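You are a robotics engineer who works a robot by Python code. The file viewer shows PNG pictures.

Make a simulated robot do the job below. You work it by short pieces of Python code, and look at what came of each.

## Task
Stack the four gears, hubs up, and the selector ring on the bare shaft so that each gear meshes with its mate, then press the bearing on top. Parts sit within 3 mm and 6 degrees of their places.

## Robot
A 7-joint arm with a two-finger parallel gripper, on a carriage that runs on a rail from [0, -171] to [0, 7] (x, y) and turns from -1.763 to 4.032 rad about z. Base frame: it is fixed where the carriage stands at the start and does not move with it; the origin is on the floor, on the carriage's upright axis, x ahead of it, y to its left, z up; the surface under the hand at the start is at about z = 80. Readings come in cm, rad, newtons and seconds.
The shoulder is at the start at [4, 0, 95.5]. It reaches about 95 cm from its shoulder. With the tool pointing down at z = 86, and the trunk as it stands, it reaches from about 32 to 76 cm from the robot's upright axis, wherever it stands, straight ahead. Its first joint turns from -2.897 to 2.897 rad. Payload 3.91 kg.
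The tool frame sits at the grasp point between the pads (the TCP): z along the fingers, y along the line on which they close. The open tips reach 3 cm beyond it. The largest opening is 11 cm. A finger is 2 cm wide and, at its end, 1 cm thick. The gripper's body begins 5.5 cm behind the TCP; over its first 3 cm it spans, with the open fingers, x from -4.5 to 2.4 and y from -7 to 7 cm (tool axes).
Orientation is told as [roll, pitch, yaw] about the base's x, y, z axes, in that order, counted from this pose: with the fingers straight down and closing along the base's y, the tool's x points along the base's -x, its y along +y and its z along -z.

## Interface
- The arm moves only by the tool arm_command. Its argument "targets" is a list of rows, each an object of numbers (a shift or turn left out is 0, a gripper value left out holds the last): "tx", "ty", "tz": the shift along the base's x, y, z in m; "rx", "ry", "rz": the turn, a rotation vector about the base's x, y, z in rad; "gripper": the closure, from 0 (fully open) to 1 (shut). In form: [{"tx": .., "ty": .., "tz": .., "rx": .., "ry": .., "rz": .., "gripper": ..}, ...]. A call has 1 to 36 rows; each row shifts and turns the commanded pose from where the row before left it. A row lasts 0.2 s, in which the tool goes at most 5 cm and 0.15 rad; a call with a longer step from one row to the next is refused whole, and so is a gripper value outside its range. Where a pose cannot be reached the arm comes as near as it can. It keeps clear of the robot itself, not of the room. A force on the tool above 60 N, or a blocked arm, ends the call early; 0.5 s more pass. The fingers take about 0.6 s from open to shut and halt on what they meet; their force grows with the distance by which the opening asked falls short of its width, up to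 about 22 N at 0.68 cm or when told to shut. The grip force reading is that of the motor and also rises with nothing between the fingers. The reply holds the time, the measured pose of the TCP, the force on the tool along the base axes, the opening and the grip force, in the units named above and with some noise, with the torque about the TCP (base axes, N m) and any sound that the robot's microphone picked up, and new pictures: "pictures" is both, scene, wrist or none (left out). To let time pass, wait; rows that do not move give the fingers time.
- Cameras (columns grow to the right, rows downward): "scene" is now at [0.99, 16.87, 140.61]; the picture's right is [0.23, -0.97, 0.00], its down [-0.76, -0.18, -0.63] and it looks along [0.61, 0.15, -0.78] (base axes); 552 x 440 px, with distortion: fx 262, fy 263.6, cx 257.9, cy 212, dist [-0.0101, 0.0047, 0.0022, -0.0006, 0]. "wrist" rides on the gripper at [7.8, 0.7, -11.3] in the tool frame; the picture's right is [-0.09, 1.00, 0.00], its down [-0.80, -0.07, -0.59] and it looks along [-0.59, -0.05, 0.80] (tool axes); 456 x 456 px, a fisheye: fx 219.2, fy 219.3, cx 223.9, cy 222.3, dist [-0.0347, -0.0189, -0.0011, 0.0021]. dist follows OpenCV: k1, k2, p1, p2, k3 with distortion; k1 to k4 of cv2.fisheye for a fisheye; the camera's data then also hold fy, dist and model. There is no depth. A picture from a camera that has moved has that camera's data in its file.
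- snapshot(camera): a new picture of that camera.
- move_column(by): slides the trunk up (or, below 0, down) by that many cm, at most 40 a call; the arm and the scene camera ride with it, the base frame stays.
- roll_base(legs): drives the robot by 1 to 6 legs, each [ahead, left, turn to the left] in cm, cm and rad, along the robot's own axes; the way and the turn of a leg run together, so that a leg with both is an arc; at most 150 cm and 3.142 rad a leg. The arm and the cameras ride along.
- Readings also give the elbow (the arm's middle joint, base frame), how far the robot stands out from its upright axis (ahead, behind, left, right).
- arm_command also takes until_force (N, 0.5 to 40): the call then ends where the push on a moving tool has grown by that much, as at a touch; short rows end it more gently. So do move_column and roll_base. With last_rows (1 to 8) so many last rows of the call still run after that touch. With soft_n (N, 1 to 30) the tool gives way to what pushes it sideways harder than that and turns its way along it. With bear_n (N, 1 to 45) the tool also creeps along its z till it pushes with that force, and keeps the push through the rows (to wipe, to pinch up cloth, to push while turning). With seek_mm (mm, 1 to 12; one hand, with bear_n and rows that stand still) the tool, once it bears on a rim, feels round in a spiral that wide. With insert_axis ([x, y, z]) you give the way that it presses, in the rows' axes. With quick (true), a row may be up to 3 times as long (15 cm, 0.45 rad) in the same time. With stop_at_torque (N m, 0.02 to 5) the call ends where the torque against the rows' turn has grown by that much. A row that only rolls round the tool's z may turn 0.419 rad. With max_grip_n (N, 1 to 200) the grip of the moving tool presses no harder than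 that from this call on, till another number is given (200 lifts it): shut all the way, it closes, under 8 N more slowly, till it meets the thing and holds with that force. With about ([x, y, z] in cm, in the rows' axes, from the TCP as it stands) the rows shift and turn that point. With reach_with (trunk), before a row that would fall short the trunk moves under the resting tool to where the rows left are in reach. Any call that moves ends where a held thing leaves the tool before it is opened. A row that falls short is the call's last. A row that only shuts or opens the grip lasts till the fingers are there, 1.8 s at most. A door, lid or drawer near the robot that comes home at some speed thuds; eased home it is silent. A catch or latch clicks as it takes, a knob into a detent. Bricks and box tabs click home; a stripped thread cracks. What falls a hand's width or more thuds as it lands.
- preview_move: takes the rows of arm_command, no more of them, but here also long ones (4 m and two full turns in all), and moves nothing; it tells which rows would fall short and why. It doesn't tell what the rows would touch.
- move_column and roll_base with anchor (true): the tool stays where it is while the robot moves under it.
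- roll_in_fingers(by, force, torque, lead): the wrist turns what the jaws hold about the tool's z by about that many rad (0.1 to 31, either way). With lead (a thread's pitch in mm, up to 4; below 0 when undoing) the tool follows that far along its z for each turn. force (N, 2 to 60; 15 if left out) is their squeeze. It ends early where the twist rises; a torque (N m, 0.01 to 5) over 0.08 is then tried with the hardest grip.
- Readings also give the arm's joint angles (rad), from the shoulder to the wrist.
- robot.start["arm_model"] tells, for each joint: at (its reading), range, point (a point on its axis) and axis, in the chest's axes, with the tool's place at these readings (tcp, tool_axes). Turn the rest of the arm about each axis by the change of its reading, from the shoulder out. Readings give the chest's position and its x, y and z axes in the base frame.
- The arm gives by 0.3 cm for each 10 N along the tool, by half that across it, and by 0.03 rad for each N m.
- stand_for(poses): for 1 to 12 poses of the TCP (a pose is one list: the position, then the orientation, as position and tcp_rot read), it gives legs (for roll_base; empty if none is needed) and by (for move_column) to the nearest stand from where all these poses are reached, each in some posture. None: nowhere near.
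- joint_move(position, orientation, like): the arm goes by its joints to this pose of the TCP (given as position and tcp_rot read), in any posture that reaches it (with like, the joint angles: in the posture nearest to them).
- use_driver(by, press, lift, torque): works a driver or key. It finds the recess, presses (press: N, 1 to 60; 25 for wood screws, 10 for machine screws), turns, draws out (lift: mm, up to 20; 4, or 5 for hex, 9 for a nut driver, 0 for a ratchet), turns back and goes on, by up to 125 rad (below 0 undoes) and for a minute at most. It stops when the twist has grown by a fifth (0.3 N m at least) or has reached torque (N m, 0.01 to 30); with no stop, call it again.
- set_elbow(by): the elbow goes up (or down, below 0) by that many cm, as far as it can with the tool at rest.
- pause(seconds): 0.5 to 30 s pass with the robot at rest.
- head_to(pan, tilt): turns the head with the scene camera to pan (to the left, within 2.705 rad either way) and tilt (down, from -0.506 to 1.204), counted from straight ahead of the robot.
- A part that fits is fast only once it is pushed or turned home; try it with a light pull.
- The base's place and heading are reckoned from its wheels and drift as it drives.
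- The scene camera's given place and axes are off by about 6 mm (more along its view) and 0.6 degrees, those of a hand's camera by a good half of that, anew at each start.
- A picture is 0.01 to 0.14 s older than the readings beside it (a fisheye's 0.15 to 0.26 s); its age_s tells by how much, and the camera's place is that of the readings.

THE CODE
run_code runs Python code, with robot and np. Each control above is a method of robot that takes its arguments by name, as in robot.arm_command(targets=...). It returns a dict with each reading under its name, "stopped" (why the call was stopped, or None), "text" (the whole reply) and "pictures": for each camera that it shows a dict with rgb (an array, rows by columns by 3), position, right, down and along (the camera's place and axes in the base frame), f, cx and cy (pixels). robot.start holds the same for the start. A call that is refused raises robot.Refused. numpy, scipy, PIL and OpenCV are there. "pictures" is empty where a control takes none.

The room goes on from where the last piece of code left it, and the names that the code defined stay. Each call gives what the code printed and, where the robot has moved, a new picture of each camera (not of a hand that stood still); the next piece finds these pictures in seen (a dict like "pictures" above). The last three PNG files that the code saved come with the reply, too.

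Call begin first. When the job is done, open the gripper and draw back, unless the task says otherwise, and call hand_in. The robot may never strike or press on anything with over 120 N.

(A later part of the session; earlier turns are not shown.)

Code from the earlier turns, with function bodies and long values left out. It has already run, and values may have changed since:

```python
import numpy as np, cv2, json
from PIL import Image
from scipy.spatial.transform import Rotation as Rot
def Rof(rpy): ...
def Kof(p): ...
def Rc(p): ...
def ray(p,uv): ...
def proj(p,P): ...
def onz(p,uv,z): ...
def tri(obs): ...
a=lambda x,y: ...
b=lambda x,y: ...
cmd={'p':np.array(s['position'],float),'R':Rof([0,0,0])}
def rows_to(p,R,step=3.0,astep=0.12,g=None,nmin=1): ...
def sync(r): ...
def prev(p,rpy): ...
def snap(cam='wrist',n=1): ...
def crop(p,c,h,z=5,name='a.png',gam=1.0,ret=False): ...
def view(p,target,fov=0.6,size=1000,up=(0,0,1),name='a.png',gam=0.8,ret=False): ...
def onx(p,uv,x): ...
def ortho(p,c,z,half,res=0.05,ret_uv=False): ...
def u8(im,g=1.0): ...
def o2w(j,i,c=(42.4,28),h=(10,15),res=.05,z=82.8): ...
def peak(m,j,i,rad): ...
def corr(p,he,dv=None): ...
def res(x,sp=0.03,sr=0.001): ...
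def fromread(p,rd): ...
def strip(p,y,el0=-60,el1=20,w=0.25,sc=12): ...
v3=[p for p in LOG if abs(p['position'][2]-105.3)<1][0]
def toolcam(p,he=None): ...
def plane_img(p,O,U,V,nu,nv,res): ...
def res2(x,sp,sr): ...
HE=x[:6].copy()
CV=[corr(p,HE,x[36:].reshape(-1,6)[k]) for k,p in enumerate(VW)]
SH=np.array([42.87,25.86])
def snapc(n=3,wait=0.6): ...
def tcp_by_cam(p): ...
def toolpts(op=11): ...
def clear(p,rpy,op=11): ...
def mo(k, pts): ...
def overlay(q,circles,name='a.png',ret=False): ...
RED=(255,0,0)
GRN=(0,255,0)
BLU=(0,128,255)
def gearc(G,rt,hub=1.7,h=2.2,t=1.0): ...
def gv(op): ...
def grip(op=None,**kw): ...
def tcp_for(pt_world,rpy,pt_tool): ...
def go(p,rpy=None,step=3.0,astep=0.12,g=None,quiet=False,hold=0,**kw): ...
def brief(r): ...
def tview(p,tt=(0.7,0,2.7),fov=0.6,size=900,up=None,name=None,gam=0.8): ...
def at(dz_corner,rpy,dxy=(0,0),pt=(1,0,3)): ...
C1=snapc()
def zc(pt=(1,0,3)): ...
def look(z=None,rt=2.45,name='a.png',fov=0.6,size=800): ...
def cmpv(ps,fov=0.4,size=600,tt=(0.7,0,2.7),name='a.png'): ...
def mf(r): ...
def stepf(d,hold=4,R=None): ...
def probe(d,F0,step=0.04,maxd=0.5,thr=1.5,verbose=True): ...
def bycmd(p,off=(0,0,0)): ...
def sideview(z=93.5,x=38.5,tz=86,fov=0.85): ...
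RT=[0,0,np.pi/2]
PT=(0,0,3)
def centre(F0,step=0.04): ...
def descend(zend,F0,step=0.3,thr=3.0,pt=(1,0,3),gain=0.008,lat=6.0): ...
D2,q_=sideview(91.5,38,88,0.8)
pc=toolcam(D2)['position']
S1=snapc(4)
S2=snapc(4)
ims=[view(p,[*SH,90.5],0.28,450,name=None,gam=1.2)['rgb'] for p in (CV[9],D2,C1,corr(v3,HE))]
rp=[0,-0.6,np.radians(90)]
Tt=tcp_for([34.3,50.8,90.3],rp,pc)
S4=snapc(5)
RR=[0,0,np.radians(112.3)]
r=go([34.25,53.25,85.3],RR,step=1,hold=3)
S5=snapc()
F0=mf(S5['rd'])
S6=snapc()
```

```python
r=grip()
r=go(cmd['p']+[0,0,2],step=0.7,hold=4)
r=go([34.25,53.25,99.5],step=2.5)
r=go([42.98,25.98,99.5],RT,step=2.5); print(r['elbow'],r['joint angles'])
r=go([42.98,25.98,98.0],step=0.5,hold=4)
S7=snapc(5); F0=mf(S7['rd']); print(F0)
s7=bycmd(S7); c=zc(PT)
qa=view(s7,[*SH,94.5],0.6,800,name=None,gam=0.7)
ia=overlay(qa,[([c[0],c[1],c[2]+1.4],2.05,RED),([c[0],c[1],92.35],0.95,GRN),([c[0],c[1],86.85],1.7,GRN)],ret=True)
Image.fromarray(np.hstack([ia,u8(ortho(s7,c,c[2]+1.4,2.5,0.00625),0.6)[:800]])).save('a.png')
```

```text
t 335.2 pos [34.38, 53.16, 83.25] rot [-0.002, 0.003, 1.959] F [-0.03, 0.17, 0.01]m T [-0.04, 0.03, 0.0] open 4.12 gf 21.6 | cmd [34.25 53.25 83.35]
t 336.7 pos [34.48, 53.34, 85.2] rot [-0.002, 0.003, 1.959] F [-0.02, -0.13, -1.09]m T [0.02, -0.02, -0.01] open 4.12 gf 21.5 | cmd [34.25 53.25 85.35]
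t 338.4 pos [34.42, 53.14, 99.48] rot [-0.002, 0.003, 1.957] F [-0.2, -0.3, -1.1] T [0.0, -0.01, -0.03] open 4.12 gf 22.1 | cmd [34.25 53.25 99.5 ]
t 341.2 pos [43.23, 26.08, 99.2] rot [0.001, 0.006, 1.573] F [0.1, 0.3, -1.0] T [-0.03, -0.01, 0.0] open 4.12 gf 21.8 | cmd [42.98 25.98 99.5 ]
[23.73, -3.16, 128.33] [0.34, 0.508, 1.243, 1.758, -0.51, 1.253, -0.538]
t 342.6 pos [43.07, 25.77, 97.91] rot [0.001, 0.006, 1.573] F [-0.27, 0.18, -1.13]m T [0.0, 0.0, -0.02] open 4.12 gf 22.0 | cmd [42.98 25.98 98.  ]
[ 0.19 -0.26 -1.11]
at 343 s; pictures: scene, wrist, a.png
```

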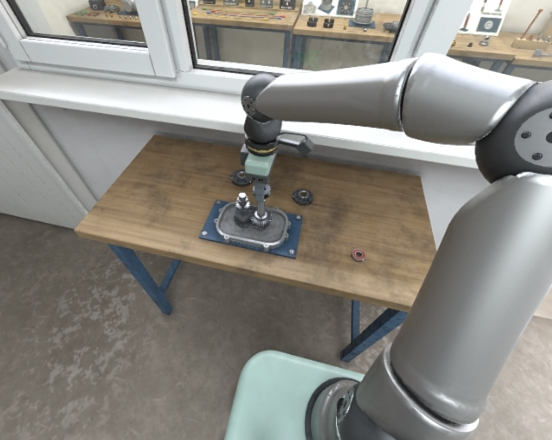

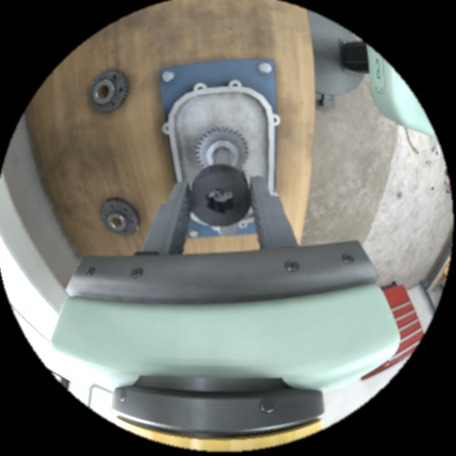

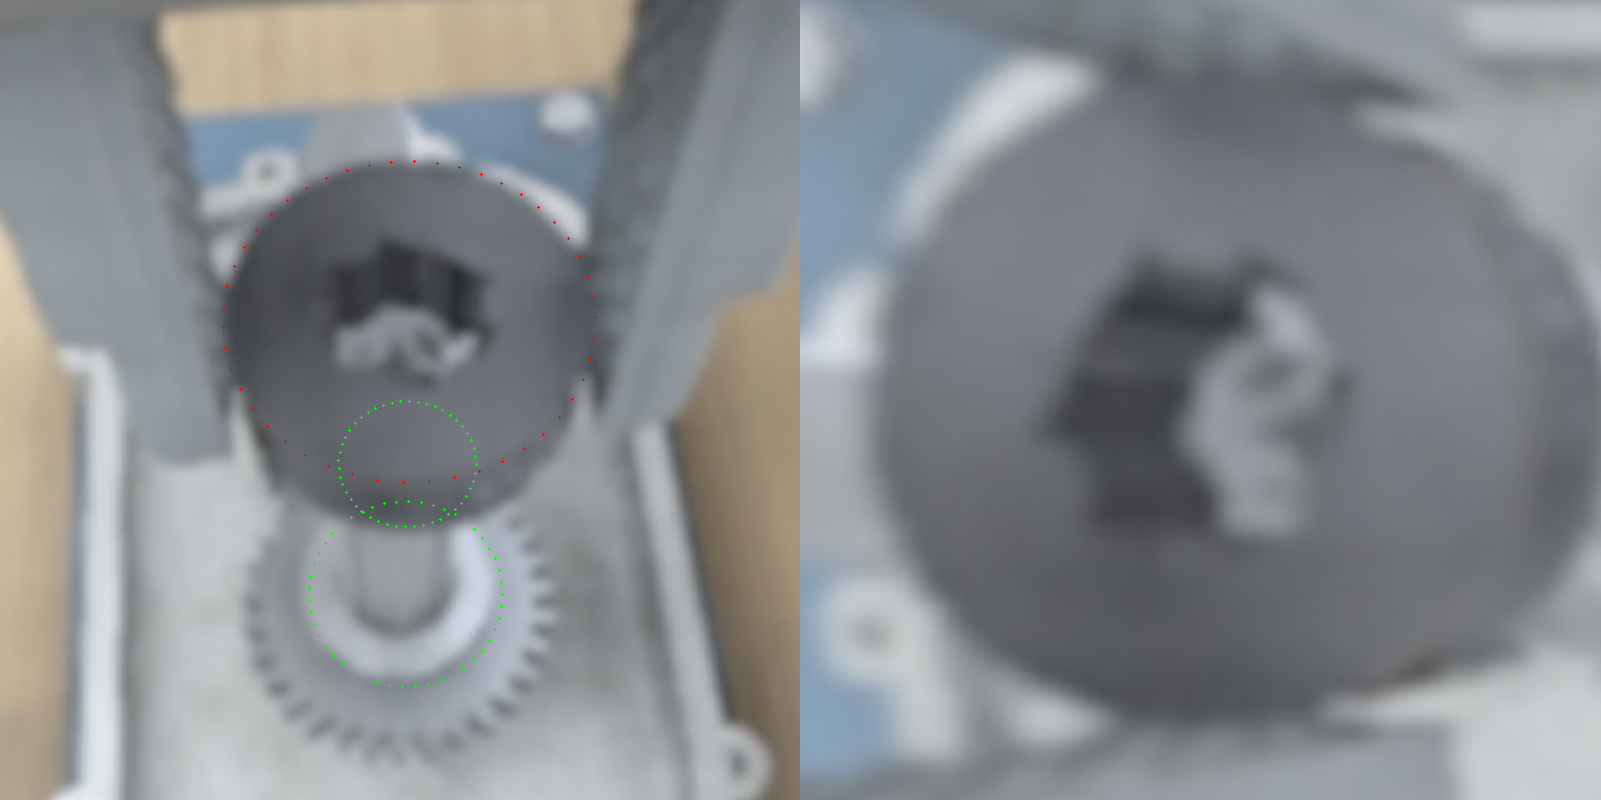

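```python
F0=np.array([0,0,-1.1])
stepf([-0.04,0.06,-0.6])
ok=descend(92.0,F0,0.1,2.5,PT,gain=0.01)
```

```text
pt [42.94 26.04 94.3 ] dF [ 0.2 -0.2 -0.1] T [0.0, -0.02, -0.01] 4.12
  pt [42.94 26.04 94.2 ] dF [-0.3 -0.  -0.2] T [-0.01, -0.03, 0.01] 4.12
  pt [42.94 26.04 94.1 ] dF [-0.3  0.1  0.2] T [-0.03, -0.02, 0.03] 4.12
  pt [42.94 26.04 94.  ] dF [-0.2 -1.2  0.4] T [-0.04, 0.0, 0.06] 4.12
  pt [42.94 26.03 93.9 ] dF [-0.2 -0.6  0.3] T [-0.05, 0.02, -0.02] 4.12
  pt [42.94 26.03 93.8 ] dF [-1.2 -2.1  0.9] T [-0.1, 0.03, 0.01] 4.12
  pt [42.93 26.01 93.7 ] dF [-1.5 -1.8  0.1] T [-0.05, 0.06, -0.03] 4.12
  pt [42.91 25.99 93.6 ] dF [-0.2 -0.4  0.2] T [-0.02, 0.0, 0.03] 4.12
  pt [42.91 25.99 93.5 ] dF [-0.  -0.1 -0.2] T [0.04, -0.01, 0.0] 4.12
  pt [42.91 25.99 93.4 ] dF [-0.1  0.1 -0.1] T [0.01, 0.0, 0.0] 4.12
  pt [42.91 25.99 93.3 ] dF [-1.2 -1.9  0.1] T [-0.06, 0.01, 0.02] 4.12
  pt [42.9  25.97 93.2 ] dF [-0.2 -0.3  0.1] T [-0.03, 0.01, -0.01] 4.12
  pt [42.9  25.97 93.1 ] dF [-0.1  0.1  0. ] T [0.0, -0.01, 0.0] 4.12
  pt [42.9  25.97 93.  ] dF [ 0.3 -0.1 -0.2] T [-0.02, -0.01, -0.02] 4.12
  pt [42.9  25.97 92.9 ] dF [ 0.3  0.3 -0. ] T [0.0, -0.01, -0.02] 4.12
  pt [42.9  25.97 92.8 ] dF [ 0.3 -0.1  0.2] T [-0.02, -0.01, 0.02] 4.12
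  pt [42.9  25.97 92.7 ] dF [-0.2 -1.   0.5] T [0.0, -0.02, -0.01] 4.12
  pt [42.9  25.96 92.6 ] dF [-0.2 -0.4  0.6] T [-0.01, -0.01, 0.02] 4.12
  pt [42.9  25.96 92.5 ] dF [-0.8 -0.8 -0.3] T [-0.02, 0.03, 0.03] 4.12
  pt [42.89 25.95 92.4 ] dF [-0.3 -0.2 -0.2] T [-0.03, 0.0, -0.02] 4.12
  pt [42.89 25.95 92.3 ] dF [-2.2 -1.5  0.3] T [-0.03, 0.1, -0.04] 4.12
  pt [42.87 25.94 92.2 ] dF [-0.4 -0.6  0.1] T [0.0, 0.02, -0.02] 4.12
  pt [42.87 25.94 92.1 ] dF [-0.5 -0.4 -0. ] T [0.0, 0.04, -0.02] 4.12
  pt [42.87 25.94 92.  ] dF [-0.1  0.1  0. ] T [-0.01, 0.0, 0.03] 4.12
at 366 s; pictures: scene, wrist
```

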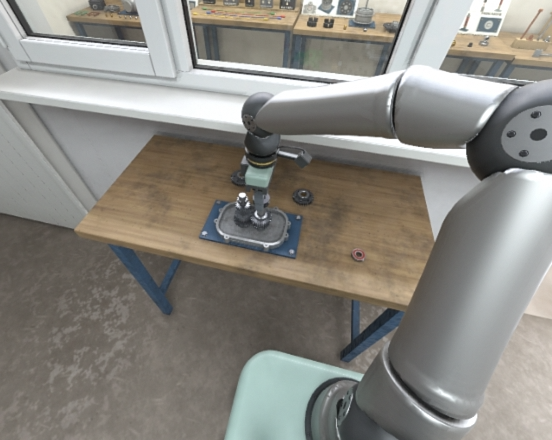

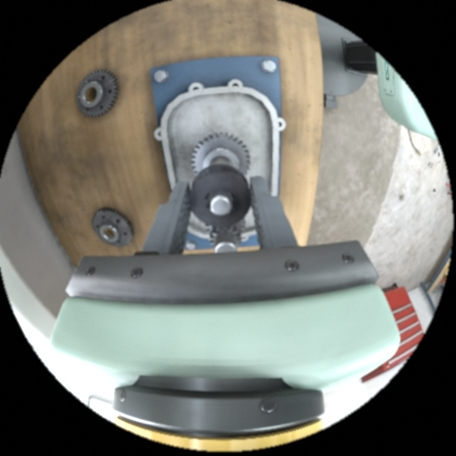

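```python
ok=descend(87.6,F0,0.3,3.0,PT,gain=0.01)
if ok: ok=descend(86.8,F0,0.07,3.0,PT,gain=0.01)
```

```text
pt [42.87 25.94 91.7 ] dF [-0.6  0.9  0.6] T [0.02, 0.0, 0.04] 4.12
  pt [42.87 25.95 91.4 ] dF [ 0.  -0.4 -0. ] T [0.01, 0.0, -0.02] 4.12
  pt [42.87 25.95 91.1 ] dF [-0.  -0.4 -0.1] T [0.0, 0.01, 0.01] 4.12
  pt [42.87 25.95 90.8 ] dF [ 0.1 -0.1 -0.2] T [-0.01, -0.03, -0.02] 4.12
  pt [42.87 25.95 90.5 ] dF [ 0.2  0.  -0.2] T [0.0, 0.0, 0.01] 4.12
  pt [42.87 25.95 90.2 ] dF [ 0.1 -0.1  0.3] T [0.01, 0.0, 0.0] 4.12
  pt [42.87 25.95 89.9 ] dF [-0.3 -0.4  0.4] T [0.0, -0.01, 0.0] 4.12
  pt [42.87 25.95 89.6 ] dF [-2.7 -1.4  1. ] T [0.0, 0.04, 0.03] 4.12
  pt [42.84 25.93 89.3 ] dF [-0.3 -0.1  0. ] T [0.03, 0.04, -0.01] 4.12
  pt [42.84 25.93 89.  ] dF [-0.1 -0.1 -0.3] T [-0.02, 0.0, 0.01] 4.12
  pt [42.84 25.93 88.7 ] dF [ 0.2 -0.  -0.1] T [-0.02, 0.02, 0.03] 4.12
  pt [42.84 25.93 88.4 ] dF [-0.4  0.   0. ] T [-0.03, 0.01, -0.04] 4.12
  pt [42.84 25.93 88.1 ] dF [-0.1  0.1  0.2] T [-0.01, -0.02, 0.0] 4.12
  pt [42.84 25.93 87.8 ] dF [-0.2 -0.4 -0. ] T [0.03, -0.01, -0.02] 4.12
  pt [42.84 25.93 87.6 ] dF [-0.1  0.2  0. ] T [0.01, 0.01, 0.0] 4.12
  pt [42.84 25.93 87.53] dF [-0.3 -0.1  0.2] T [0.01, 0.0, -0.01] 4.12
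  pt [42.84 25.93 87.46] dF [-0.2  0.  -0.1] T [-0.01, 0.01, -0.01] 4.12
  pt [42.84 25.93 87.39] dF [-0.4 -0.2  0.2] T [-0.01, 0.02, -0.03] 4.12
  pt [42.84 25.93 87.32] dF [-0.1  0.1 -0.4] T [-0.03, 0.0, 0.0] 4.12
  pt [42.84 25.93 87.25] dF [0.8 0.4 1.1] T [0.04, 0.01, -0.02] 4.12
  pt [42.85 25.93 87.18] dF [1.2 0.4 1. ] T [0.01, -0.03, 0.02] 4.12
  pt [42.86 25.93 87.11] dF [-0.2 -0.4  3.7] T [-0.01, 0.03, 0.03] 4.12
at 386 s; pictures: scene, wrist
```

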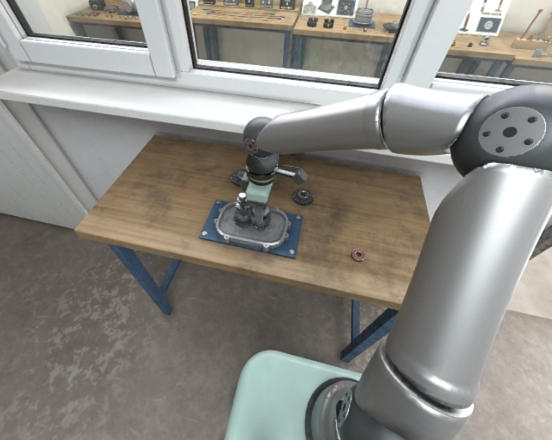

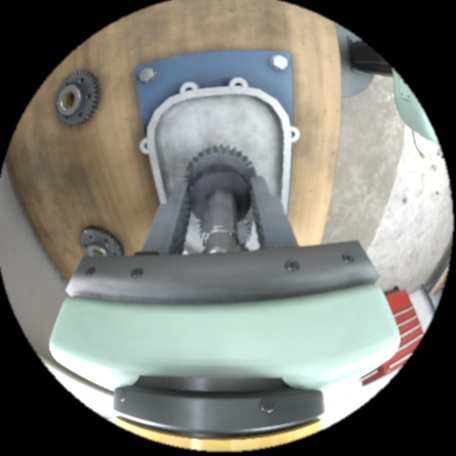

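```python
grip(5.2)
r=go(cmd['p']+[0,0,1.5],step=0.4,until_force=6)
r=go([42.9,25.95,101],step=2,until_force=8)
r=go([44,10,100],[0,-0.7,0.8],g=0); print(r['elbow'],r['joint angles'])
rp=[0,-0.8,0.45]
clear([53,4,87],[0,-0.8,0.7]); clear([52,13,89],[0,-0.7,0.2]); clear(tcp_for([57.8,15.75,81],rp,(1,0,3)),rp,4.4)
r=go([47,5,92],[0,-0.8,0.7]);
r=go([53,4,87],[0,-0.8,0.7]); print(r['elbow'],r['joint angles']); H1=snapc()
r=go([52,13,89],[0,-0.7,0.2],step=2); print(r['elbow'],r['joint angles']); H2=snapc()
G3=np.array([57.73,15.69,81.85])
qs=[view(p,G3-[0,0,0.7],0.5,800,name=None) for p in (H1,H2)]
Image.fromarray(np.hstack([overlay(q_,gearc(G3,3.25,h=1.85,t=0.95),ret=True) for q_ in qs])).save('a.png')
view(H1,[42.9,27,87],0.8,800,name='b.png')
```

```text
t 387.0 pos [43.09, 25.9, 90.09] rot [0.001, 0.005, 1.571] F [0.17, -0.14, 0.54]m T [-0.04, 0.0, 0.01] open 5.25 gf 0.0 | cmd [42.86 25.93 90.11]
t 388.3 pos [43.02, 26.05, 91.42] rot [0.001, 0.005, 1.571] F [-0.8, -1.0, -0.3] T [-0.02, -0.02, -0.01] open 5.25 gf 0.1 | cmd [42.86 25.93 91.61]
t 392.6 pos [42.88, 25.92, 101.06] rot [0.001, 0.005, 1.571] F [0.0, 0.1, 0.1] T [0.0, -0.04, 0.02] open 5.25 gf 0.1 | cmd [ 42.9   25.95 101.  ]
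t 394.8 pos [44.19, 10.05, 99.93] rot [0.0, -0.702, 0.8] F [0.0, -0.1, -0.3] T [-0.02, 0.02, 0.0] open 11.02 gf 0.0 | cmd [ 44.  10. 100.]
[6.35, -17.0, 129.7] [1.632, 0.492, 1.932, 2.309, -0.211, 0.407, -0.435]
{'body': {'sill': 4.8}, 'wrist': {}, 'cam': {}, 'fing': {'table': 4.2}}
{'body': {}, 'wrist': {}, 'cam': {}, 'fing': {'box': 3.9}}
{'body': {'box': 3.3}, 'wrist': {}, 'cam': {'table': 2.7}, 'fing': {'table': 1.0, 'box': 3.4}}
t 395.9 pos [47.19, 5.01, 91.88] rot [0.002, -0.799, 0.701] F [0.1, 0.1, 0.1] T [0.0, -0.03, 0.01] open 11.02 gf 0.1 | cmd [47.  5. 92.]
t 397.0 pos [53.2, 3.97, 86.87] rot [0.002, -0.799, 0.701] F [-0.2, 0.1, 0.5] T [0.06, 0.02, -0.02] open 11.02 gf 0.1 | cmd [53.  4. 87.]
[18.55, -20.89, 124.09] [1.105, 0.682, 1.166, 2.248, -0.356, 0.03, -0.569]
t 399.2 pos [52.21, 13.04, 88.97] rot [-0.004, -0.703, 0.2] F [-0.3, -0.2, -0.3] T [0.04, 0.0, -0.02] open 11.02 gf 0.0 | cmd [52. 13. 89.]
[15.9, 3.4, 131.52] [-0.272, 0.234, 0.016, 2.279, 0.73, -0.096, -0.661]
at 400 s; pictures: scene, wrist, a.png, b.png
```

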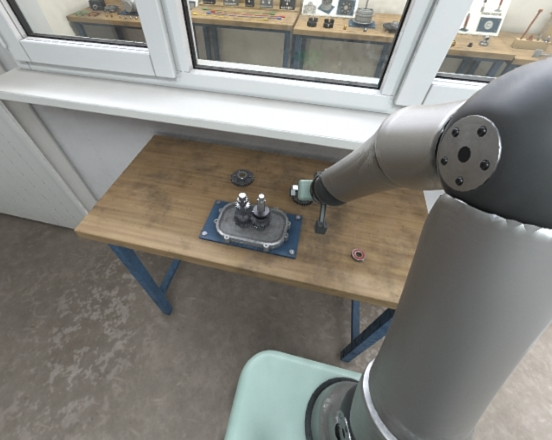

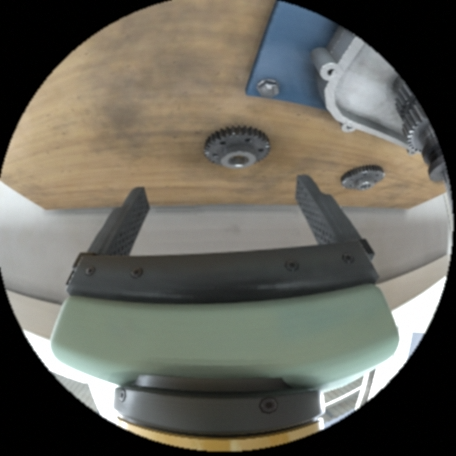

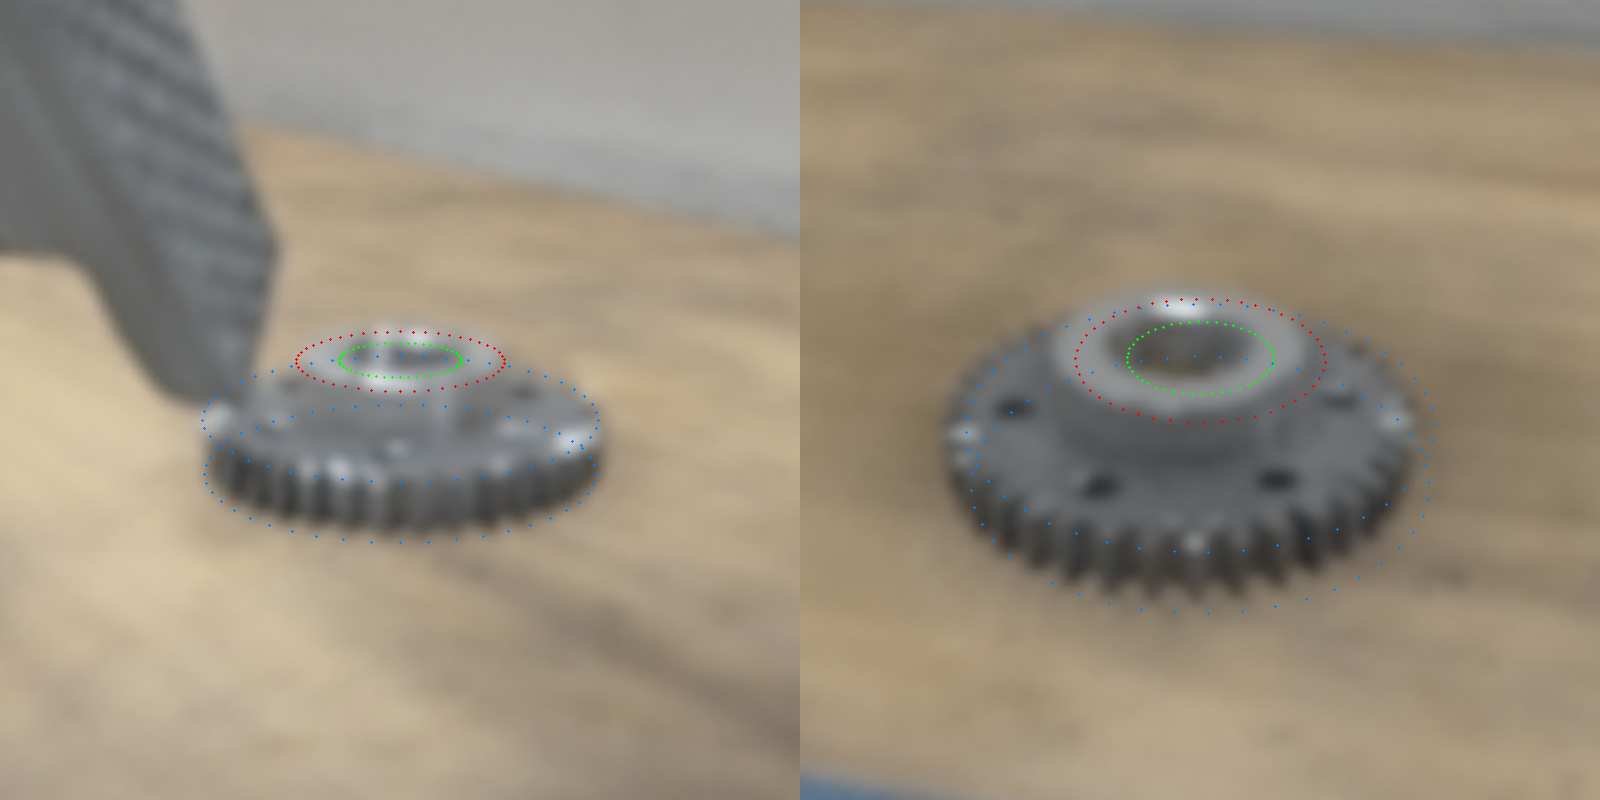

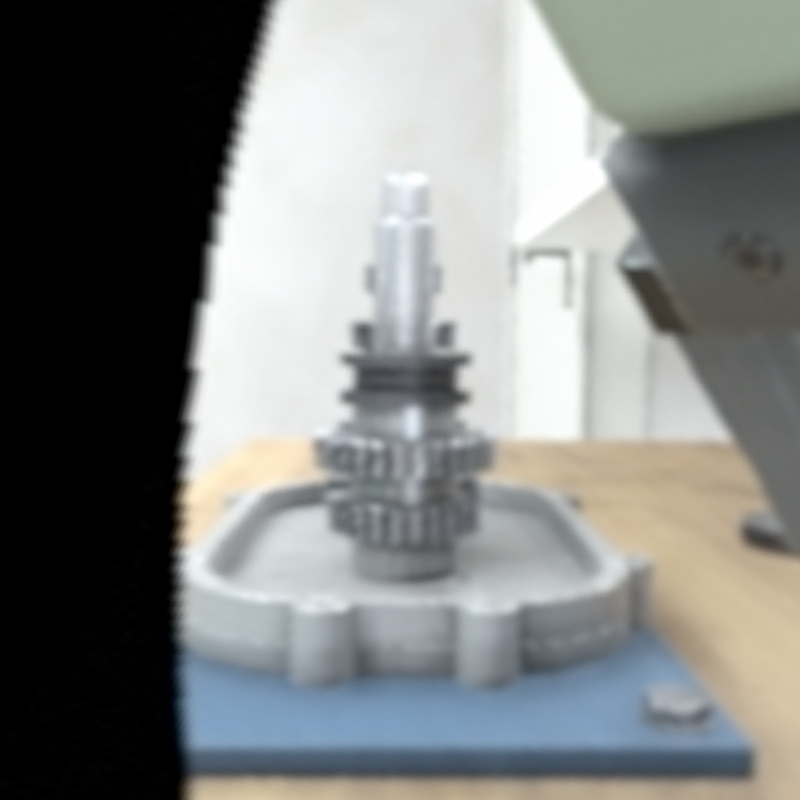

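```python
print(tri([(qs[0],(402,358)),(qs[1],(1179-800,349))]))
uv=[proj(p,q_['position']+ray(q_,u)[0])[0] for p,q_,u in ((H1,qs[0],(402,358)),(H2,qs[1],(379,349)))]
G3c,e=tri([(bycmd(H1),uv[0]),(bycmd(H2),uv[1])]); print(G3c,e, onz(bycmd(H1),uv[0],81.9),onz(bycmd(H2),uv[1],81.9))
rp=[0,-0.62,0.5]
T=tcp_for([58.1,16.0,81.0],rp,(1,0,3)); clear(T,rp,4.4); clear(T+[0,0,1.5],rp,4.4); clear(T+[-3,-1.5,3],rp,4.4)
r=go(T+[-3,-1.5,3],rp,step=1.5,g=gv(4.4))
r=go(T+[0,0,1.5],rp,step=1.0,until_force=4); print(r['elbow'],r['joint angles'])
H3=snapc()
q6=view(bycmd(H3),[58.1,16,82],0.6,900,name=None); overlay(q6,gearc(np.array([58.1,16,81.9]),3.25,hub=1.7,h=1.85,t=0.95))
```

```text
(array([58.06519568, 16.07008347, 81.72650852]), [array([ 0.1, -0.2]), array([-0.1,  0.3])])
[57.65861593 15.86366132 81.93394374] [array([ 0.1, -0.2]), array([-0. ,  0.2])] [[57.77779328 16.00246136 81.9       ]] [[57.6740776 15.8721287 81.9      ]]
{'body': {'sill': 4.7, 'box': 4.5}, 'wrist': {'sill': 3.7}, 'cam': {}, 'fing': {'table': 1.0, 'box': 4.5}}
{'body': {'sill': 3.2}, 'wrist': {'sill': 3.0}, 'cam': {}, 'fing': {'table': 2.5}}
{'body': {'sill': 3.2}, 'wrist': {}, 'cam': {}, 'fing': {'table': 4.0, 'box': 3.8}}
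t 401.0 pos [54.42, 14.19, 86.92] rot [-0.001, -0.622, 0.502] F [0.3, 1.0, 0.2] T [0.0, 0.05, -0.03] open 4.39 gf 0.2 | cmd [54.28 14.05 87.02]
t 402.8 pos [57.49, 15.55, 85.33] rot [0.001, -0.622, 0.501] F [0.2, 0.2, 0.5] T [-0.01, 0.02, -0.01] open 4.39 gf 0.1 | cmd [57.28 15.55 85.52]
[23.9, 0.34, 128.07] [0.068, 0.454, 0.347, 2.061, 0.408, 0.054, -0.7]
at 403 s; pictures: scene, wrist, a.png
```

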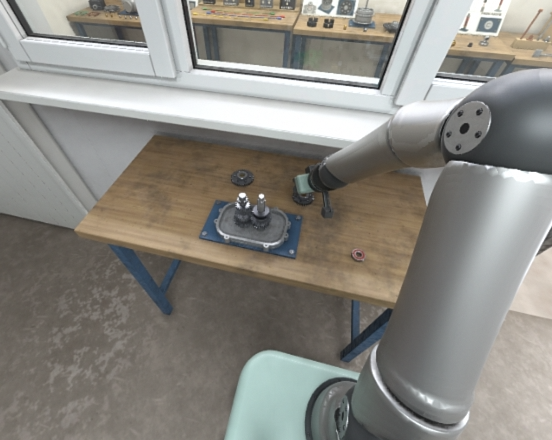

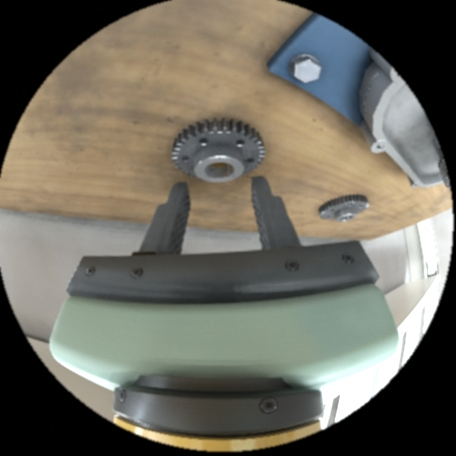

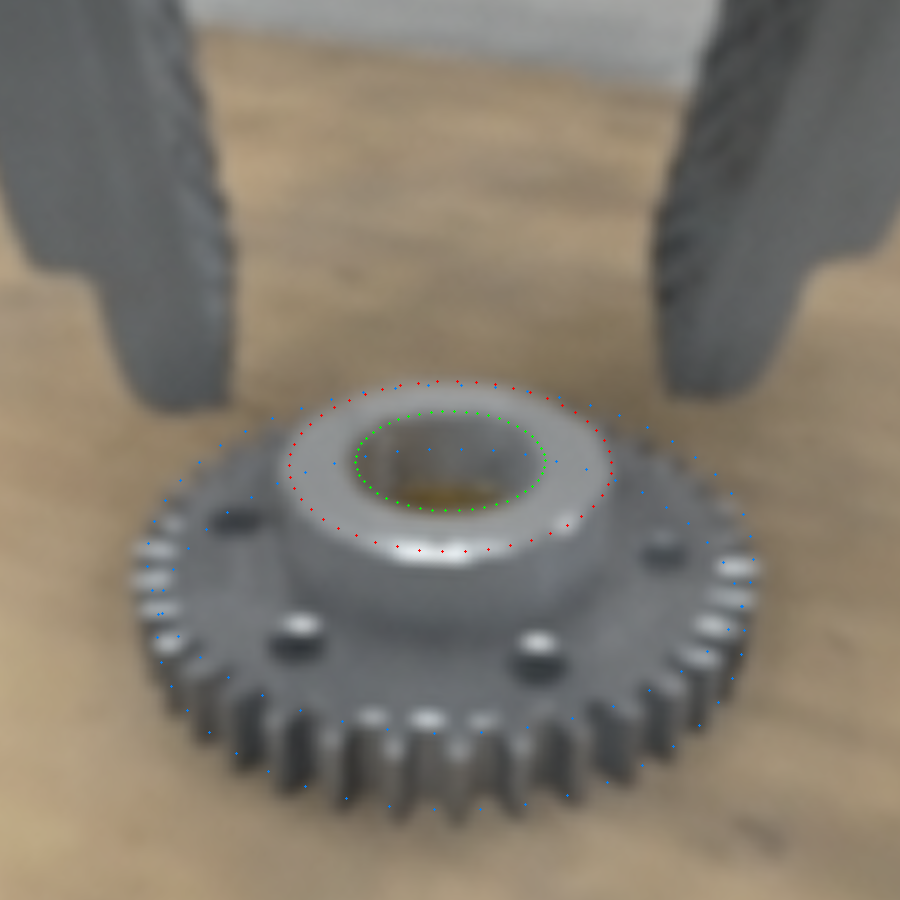

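```python
PC=(1,0,3)
h=np.array([np.cos(.5),np.sin(.5),0]); l=np.array([-h[1],h[0],0])
F0,r=stepf(-0.12*h+0.04*l,hold=6); print(F0)
descend(81.3,F0,0.3,2.0,PC); descend(80.7,F0,0.06,1.5,PC)
zt3=zc()[2]
F,r=stepf([0,0,0.1]); print(F)
r=grip(); H4=snapc()
r=go(cmd['p']+[0,0,1.0]-0.5*h,step=0.4,hold=4); H5=snapc()
cmpv([H4,H5],fov=0.55,size=800)
```

```text
[-0.06  0.01  0.01]
  pt [57.98 15.98 82.2 ] dF [0.4 0.1 0.1] T [0.0, 0.02, 0.04] 4.39
  pt [57.98 15.98 81.9 ] dF [0.1 0.  0. ] T [0.0, -0.03, -0.02] 4.39
  pt [57.98 15.98 81.6 ] dF [ 0.1  0.1 -0.1] T [-0.02, 0.01, 0.03] 4.39
  pt [57.98 15.98 81.3 ] dF [0.3 0.2 0.3] T [-0.03, -0.02, 0.03] 4.39
  pt [57.98 15.98 81.24] dF [-0.3 -0.5 -0.4] T [0.0, 0.02, -0.02] 4.39
  pt [57.98 15.98 81.18] dF [0.2 0.1 0. ] T [0.01, -0.01, -0.03] 4.39
  pt [57.98 15.98 81.12] dF [-0.1  0.2  0.4] T [0.02, 0.01, 0.0] 4.39
  pt [57.98 15.98 81.06] dF [-0.1  0.   0.4] T [0.02, 0.02, 0.0] 4.39
  pt [57.98 15.98 81.  ] dF [-0.2  0.4  2.8] T [0.01, -0.03, 0.02] 4.39
[ 0.25 -0.23  0.78]
t 415.0 pos [57.35, 15.58, 83.97] rot [0.003, -0.621, 0.497] F [-0.44, 0.06, 0.3]m T [0.07, 0.02, 0.02] open 3.3 gf 21.9 | cmd [57.16 15.53 84.12]
t 417.1 pos [56.84, 15.17, 85.05] rot [0.0, -0.621, 0.499] F [-0.15, -0.18, -2.35]m T [0.02, 0.04, 0.0] open 3.29 gf 21.8 | cmd [56.72 15.29 85.12]
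at 418 s; pictures: scene, wrist, a.png
```

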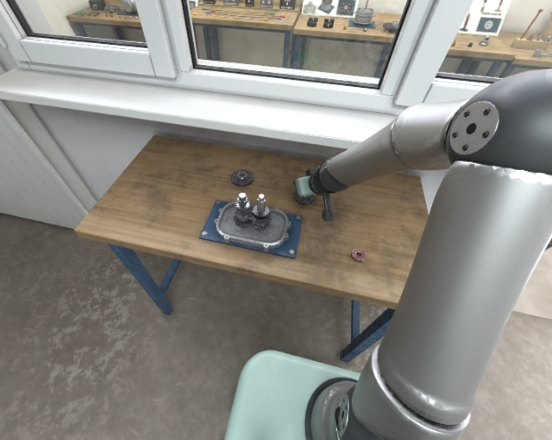

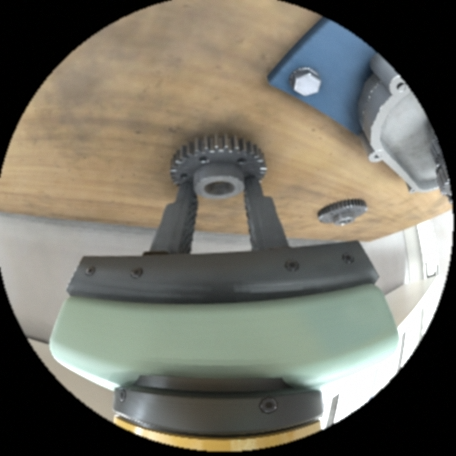

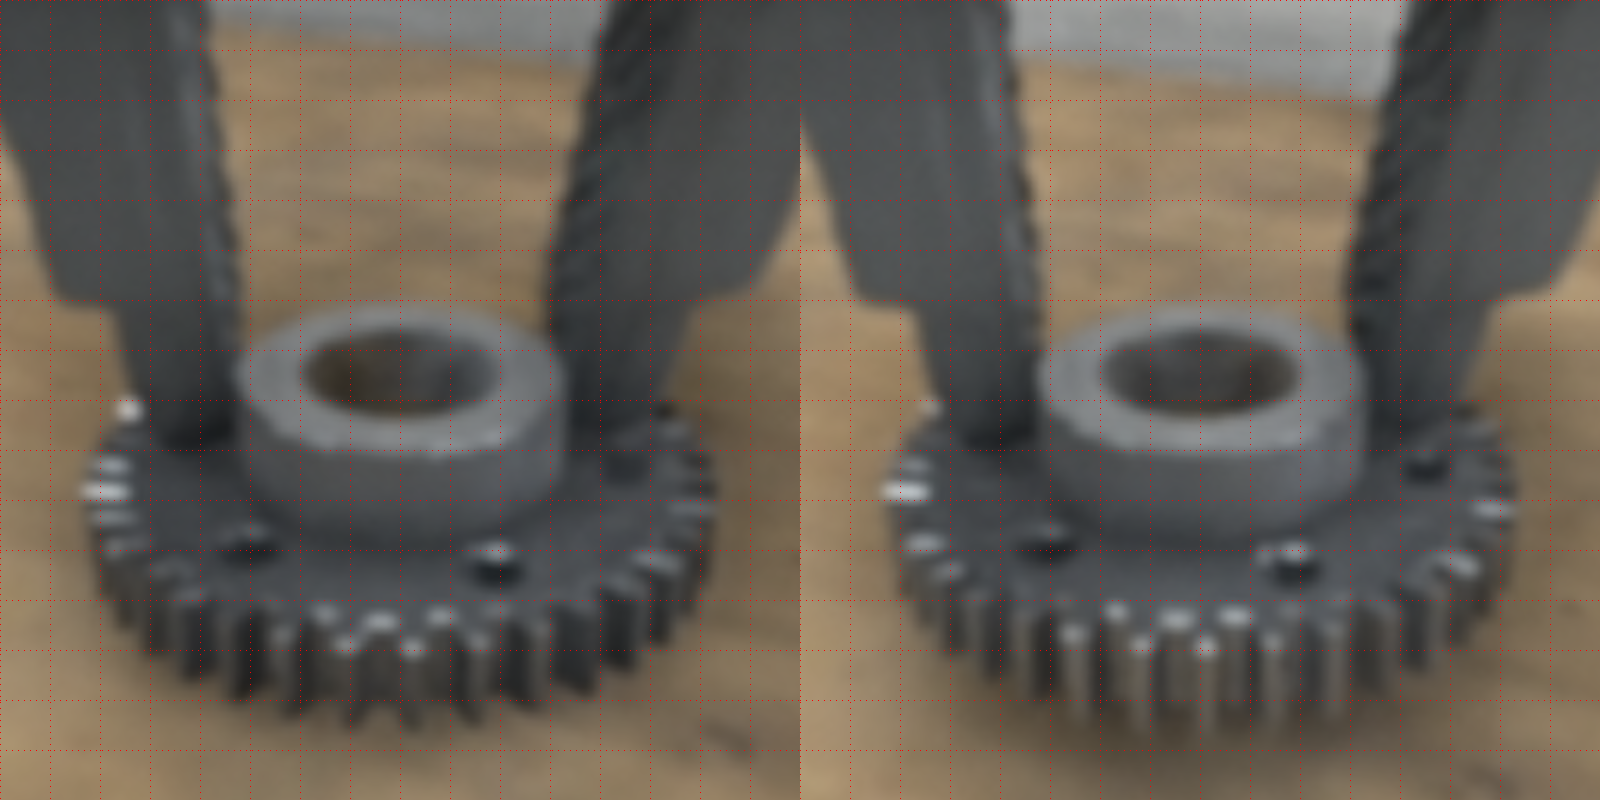

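```python
r=go([51,10,89],step=2)
RI=[0,-0.62,np.pi/2]
r=go([45,9,96],[0,-0.62,1.0]); print(r['elbow'],r['joint angles'])
r=go([43,16,99.5],RI); print(r['elbow'],r['joint angles'])
r=go(tcp_for([42.93,26.02,96.0],RI,PC),RI,step=1.5,hold=3); print(r['elbow'],r['joint angles'])
H6=snapc(4); F0=mf(H6['rd']); print(F0)
c=zc(); qc=view(bycmd(H6),[42.9,26,93.5],0.75,900,name=None)
overlay(qc,[([c[0],c[1],88.45],2.05,GRN),([c[0],c[1],92.4],0.95,GRN),([c[0],c[1],c[2]+0.85],1.7,RED),([c[0],c[1],c[2]-1],3.25,BLU)])
```

```text
t 419.2 pos [51.1, 10.05, 88.83] rot [0.0, -0.621, 0.499] F [0.0, 0.4, -2.7] T [-0.01, 0.02, -0.01] open 3.29 gf 21.8 | cmd [51. 10. 89.]
t 420.7 pos [45.22, 8.83, 95.85] rot [0.001, -0.619, 0.999] F [0.6, -0.2, -1.2] T [-0.01, 0.02, -0.01] open 3.29 gf 21.7 | cmd [45.  9. 96.]
[9.15, -8.6, 132.33] [1.395, 0.246, 1.487, 2.253, 0.497, 0.548, -1.344]
t 422.2 pos [43.08, 15.94, 99.28] rot [0.001, -0.62, 1.572] F [-1.0, -0.6, -2.3] T [0.01, 0.0, 0.0] open 3.29 gf 22.2 | cmd [43.  16.  99.5]
[13.72, -11.44, 130.49] [1.107, 0.379, 1.424, 2.066, 0.293, 0.859, -1.475]
t 424.2 pos [43.1, 24.98, 98.98] rot [0.001, -0.62, 1.571] F [-0.07, 0.27, -2.41]m T [-0.03, 0.01, -0.01] open 3.29 gf 21.7 | cmd [42.93 25.09 99.02]
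[17.75, -7.94, 130.21] [0.761, 0.387, 1.295, 2.016, 0.267, 0.74, -1.286]
[ 0.26 -0.34 -2.34]
at 425 s; pictures: scene, wrist, a.png
```

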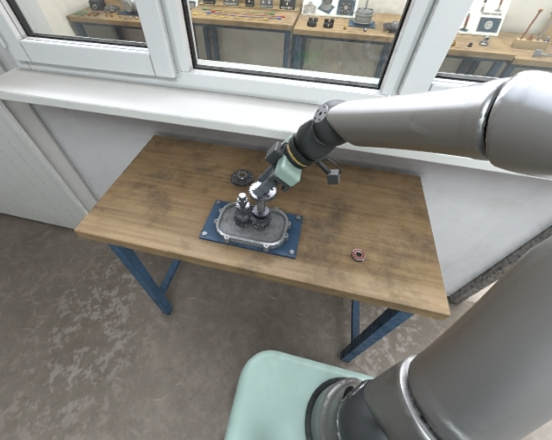

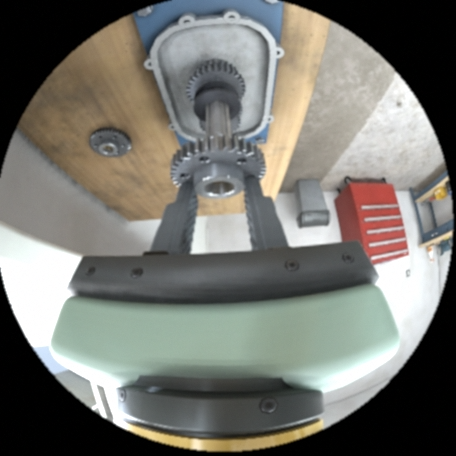

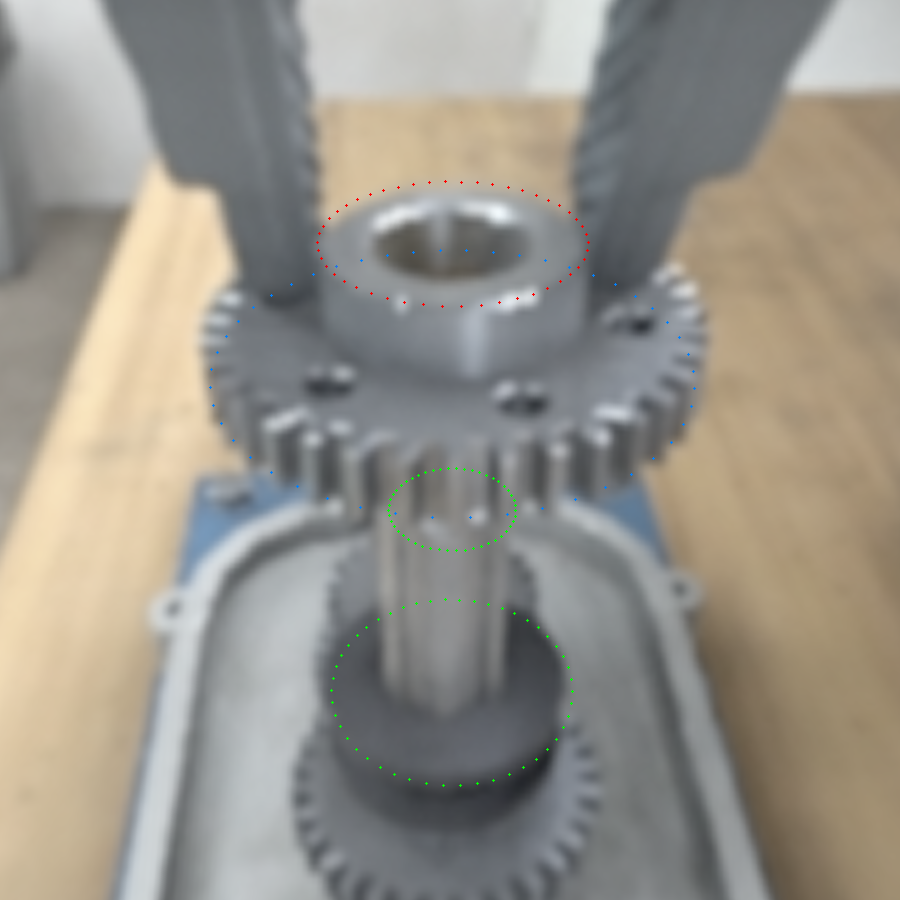

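```python
F0=np.array([0,0,-2.35])
stepf([-0.13,0.08,-0.7])
ok=descend(93.7,F0,0.2,2.0,PC)
if ok: centre(F0)
```

```text
pt [42.8 26.1 95.1] dF [-0.2 -0.1  0.4] T [-0.03, 0.0, -0.01] 3.29
  pt [42.8 26.1 94.9] dF [0.2 0.1 0. ] T [-0.01, -0.03, 0.0] 3.29
  pt [42.8 26.1 94.7] dF [-0.1 -0.3  0.1] T [0.0, -0.03, 0.04] 3.29
  pt [42.8 26.1 94.5] dF [-0.2 -0.1 -0.2] T [-0.03, -0.01, -0.01] 3.29
  pt [42.8 26.1 94.3] dF [-0.2 -0.1 -0. ] T [0.0, -0.04, 0.03] 3.29
  pt [42.8 26.1 94.1] dF [ 0.3 -0.3 -0.2] T [-0.03, -0.03, -0.01] 3.29
  pt [42.8 26.1 93.9] dF [-0.1  0.1 -0.3] T [-0.04, -0.02, 0.0] 3.29
  pt [42.8 26.1 93.7] dF [-0.1 -0.2 -0.3] T [-0.02, 0.04, 0.02] 3.29
dir [0. 1. 0.] dist 0.48 [0.3, -0.2, -0.0, 0.0, -0.1, 0.0, 0.8, 0.6, 0.8, 1.4, 1.4, 2.3] F [ 0.07 -2.28 -0.68]
dir [ 0. -1.  0.] dist 0.08 [1.3, 2.4] F [-0.29  2.37 -0.09]
dir [1. 0. 0.] dist 0.28 [0.1, -0.2, 0.1, -0.0, -0.0, -0.4, 1.9] F [-1.87  0.57 -1.68]
dir [-1.  0.  0.] dist 0.32 [-0.2, 0.0, 0.2, 0.4, 0.1, 0.2, 0.1, 2.3] F [ 2.34  0.79 -0.29]
play 0.48 0.53 now [42.784 25.372 96.723] [-0.27  0.04  0.14]
at 470 s; pictures: scene, wrist
```

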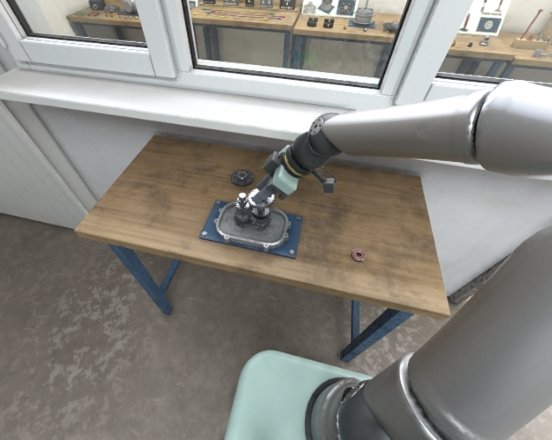

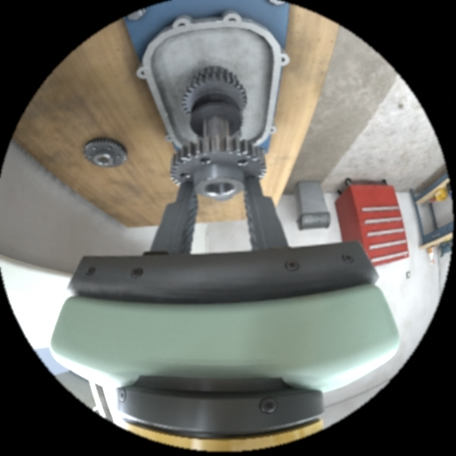

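```python
H7=snapc(4); cmpv([H6,H7],fov=0.55,size=800); print(zc())
```

```text
[42.78391667 26.30075    93.7       ]
at 470 s; pictures: scene, wrist, a.png
```

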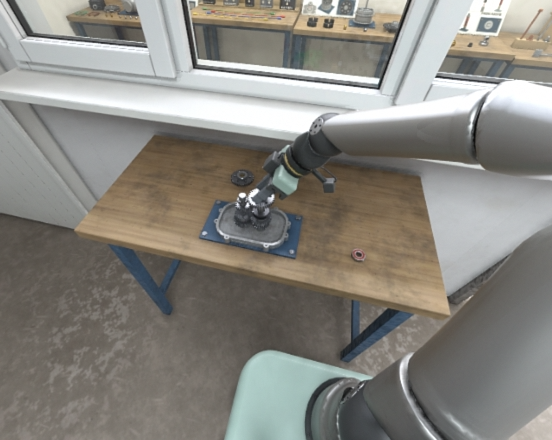

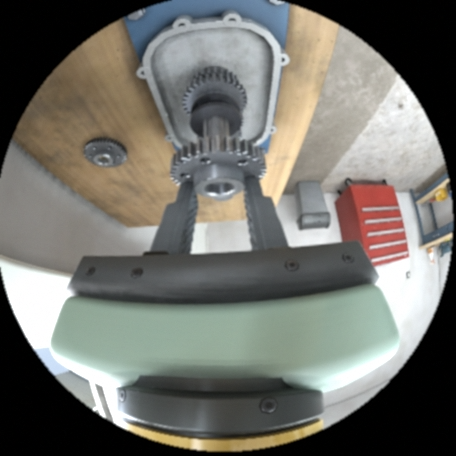

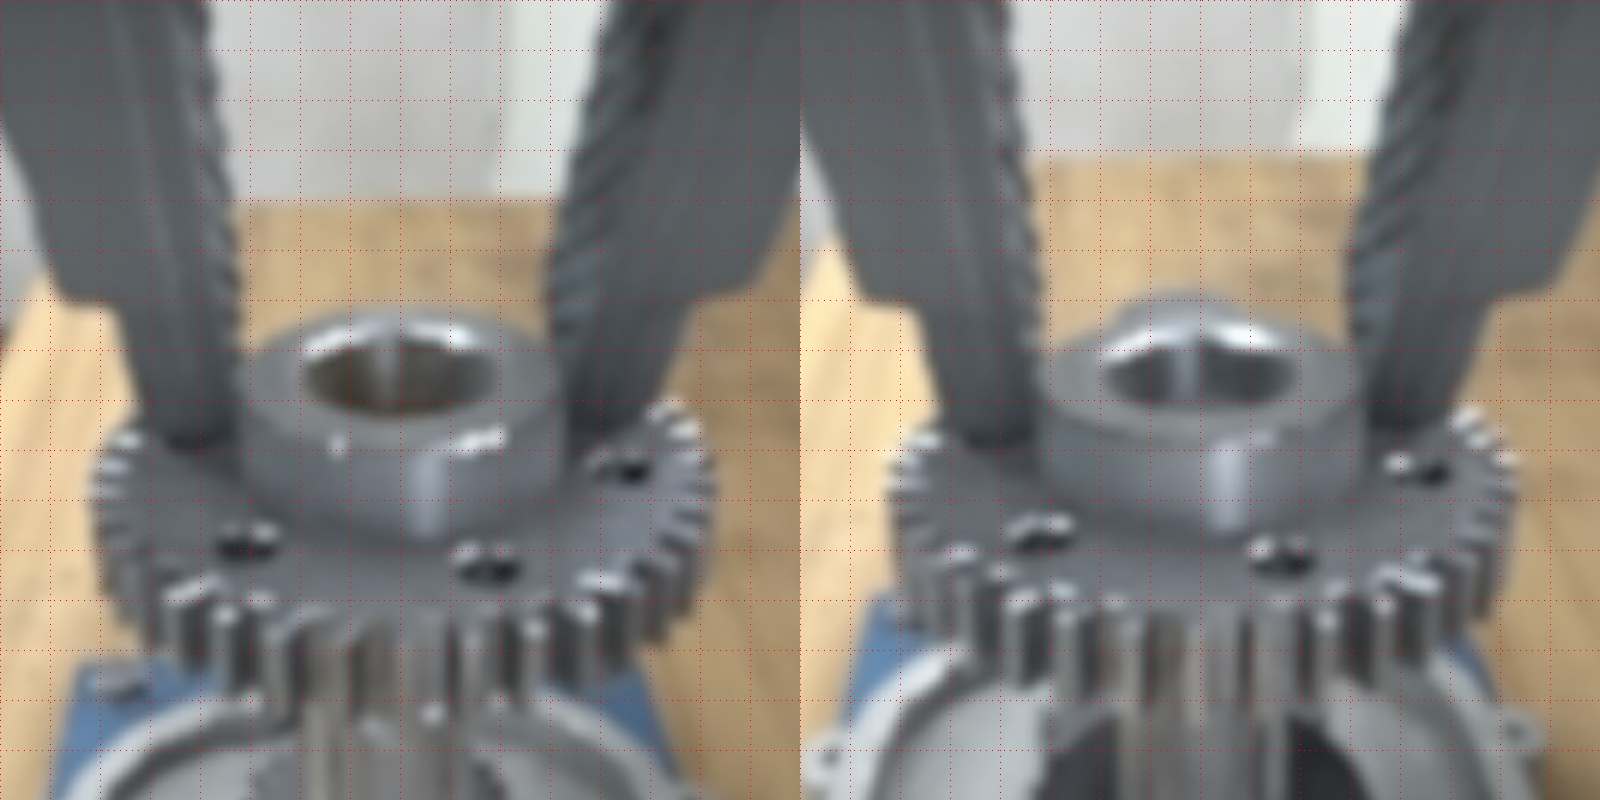

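```python
def turn_about(P,rv,hold=3,**kw):
    Rd=Rot.from_rotvec(rv).as_matrix(); P=np.array(P,float)
    r=go(P+Rd@(cmd['p']-P),Rd@cmd['R'],quiet=True,hold=hold,astep=0.03,**kw); return mf(r),r
# near side (-y) must go down: turn about +x
F,r=turn_about(zc()-[0,0,1.0],[0.045,0,0]); print(F-F0,r['tcp_rot'],zc())
ok=descend(92.4,F0,0.1,2.5,PC,gain=0.01)
H8=snapc(4); cmpv([H6,H8],fov=0.55,size=800)
```

```text
[-0.07 -0.11 -0.19] [-0.007, -0.664, 1.577] [42.78391667 26.25576519 93.69898767]
  pt [42.78 26.26 93.6 ] dF [-0.1 -0.1 -0.2] T [-0.02, -0.01, 0.02] 3.28
  pt [42.78 26.26 93.5 ] dF [-0.1 -0.2  0.1] T [0.01, 0.01, 0.01] 3.28
  pt [42.78 26.26 93.4 ] dF [ 0.3 -0.3  0. ] T [-0.06, -0.02, 0.0] 3.28
  pt [42.78 26.26 93.3 ] dF [-0.  -0.5  0.6] T [-0.01, 0.01, -0.02] 3.28
  pt [42.78 26.26 93.2 ] dF [ 0.1 -0.6  0.3] T [-0.05, 0.02, 0.01] 3.28
  pt [42.78 26.25 93.1 ] dF [-0.1 -0.7  0.1] T [-0.05, 0.01, 0.02] 3.28
  pt [42.78 26.24 93.  ] dF [-0.2 -0.3  0.3] T [-0.05, -0.01, 0.02] 3.28
  pt [42.78 26.24 92.9 ] dF [-0.4 -0.5 -0.2] T [-0.04, 0.01, -0.02] 3.28
  pt [42.78 26.24 92.8 ] dF [ 0.4 -0.6 -0.1] T [-0.01, -0.01, -0.02] 3.28
  pt [42.78 26.24 92.7 ] dF [-0.1  0.  -0. ] T [0.01, 0.01, 0.0] 3.28
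  pt [42.78 26.24 92.6 ] dF [ 0.1 -0.  -0.4] T [-0.03, -0.02, -0.01] 3.28
  pt [42.78 26.24 92.5 ] dF [ 1.1  0.2 -0. ] T [0.0, 0.0, 0.02] 3.28
  pt [42.79 26.24 92.4 ] dF [-0.1 -0.2  0.2] T [0.01, 0.0, -0.03] 3.28
at 484 s; pictures: scene, wrist, a.png
```

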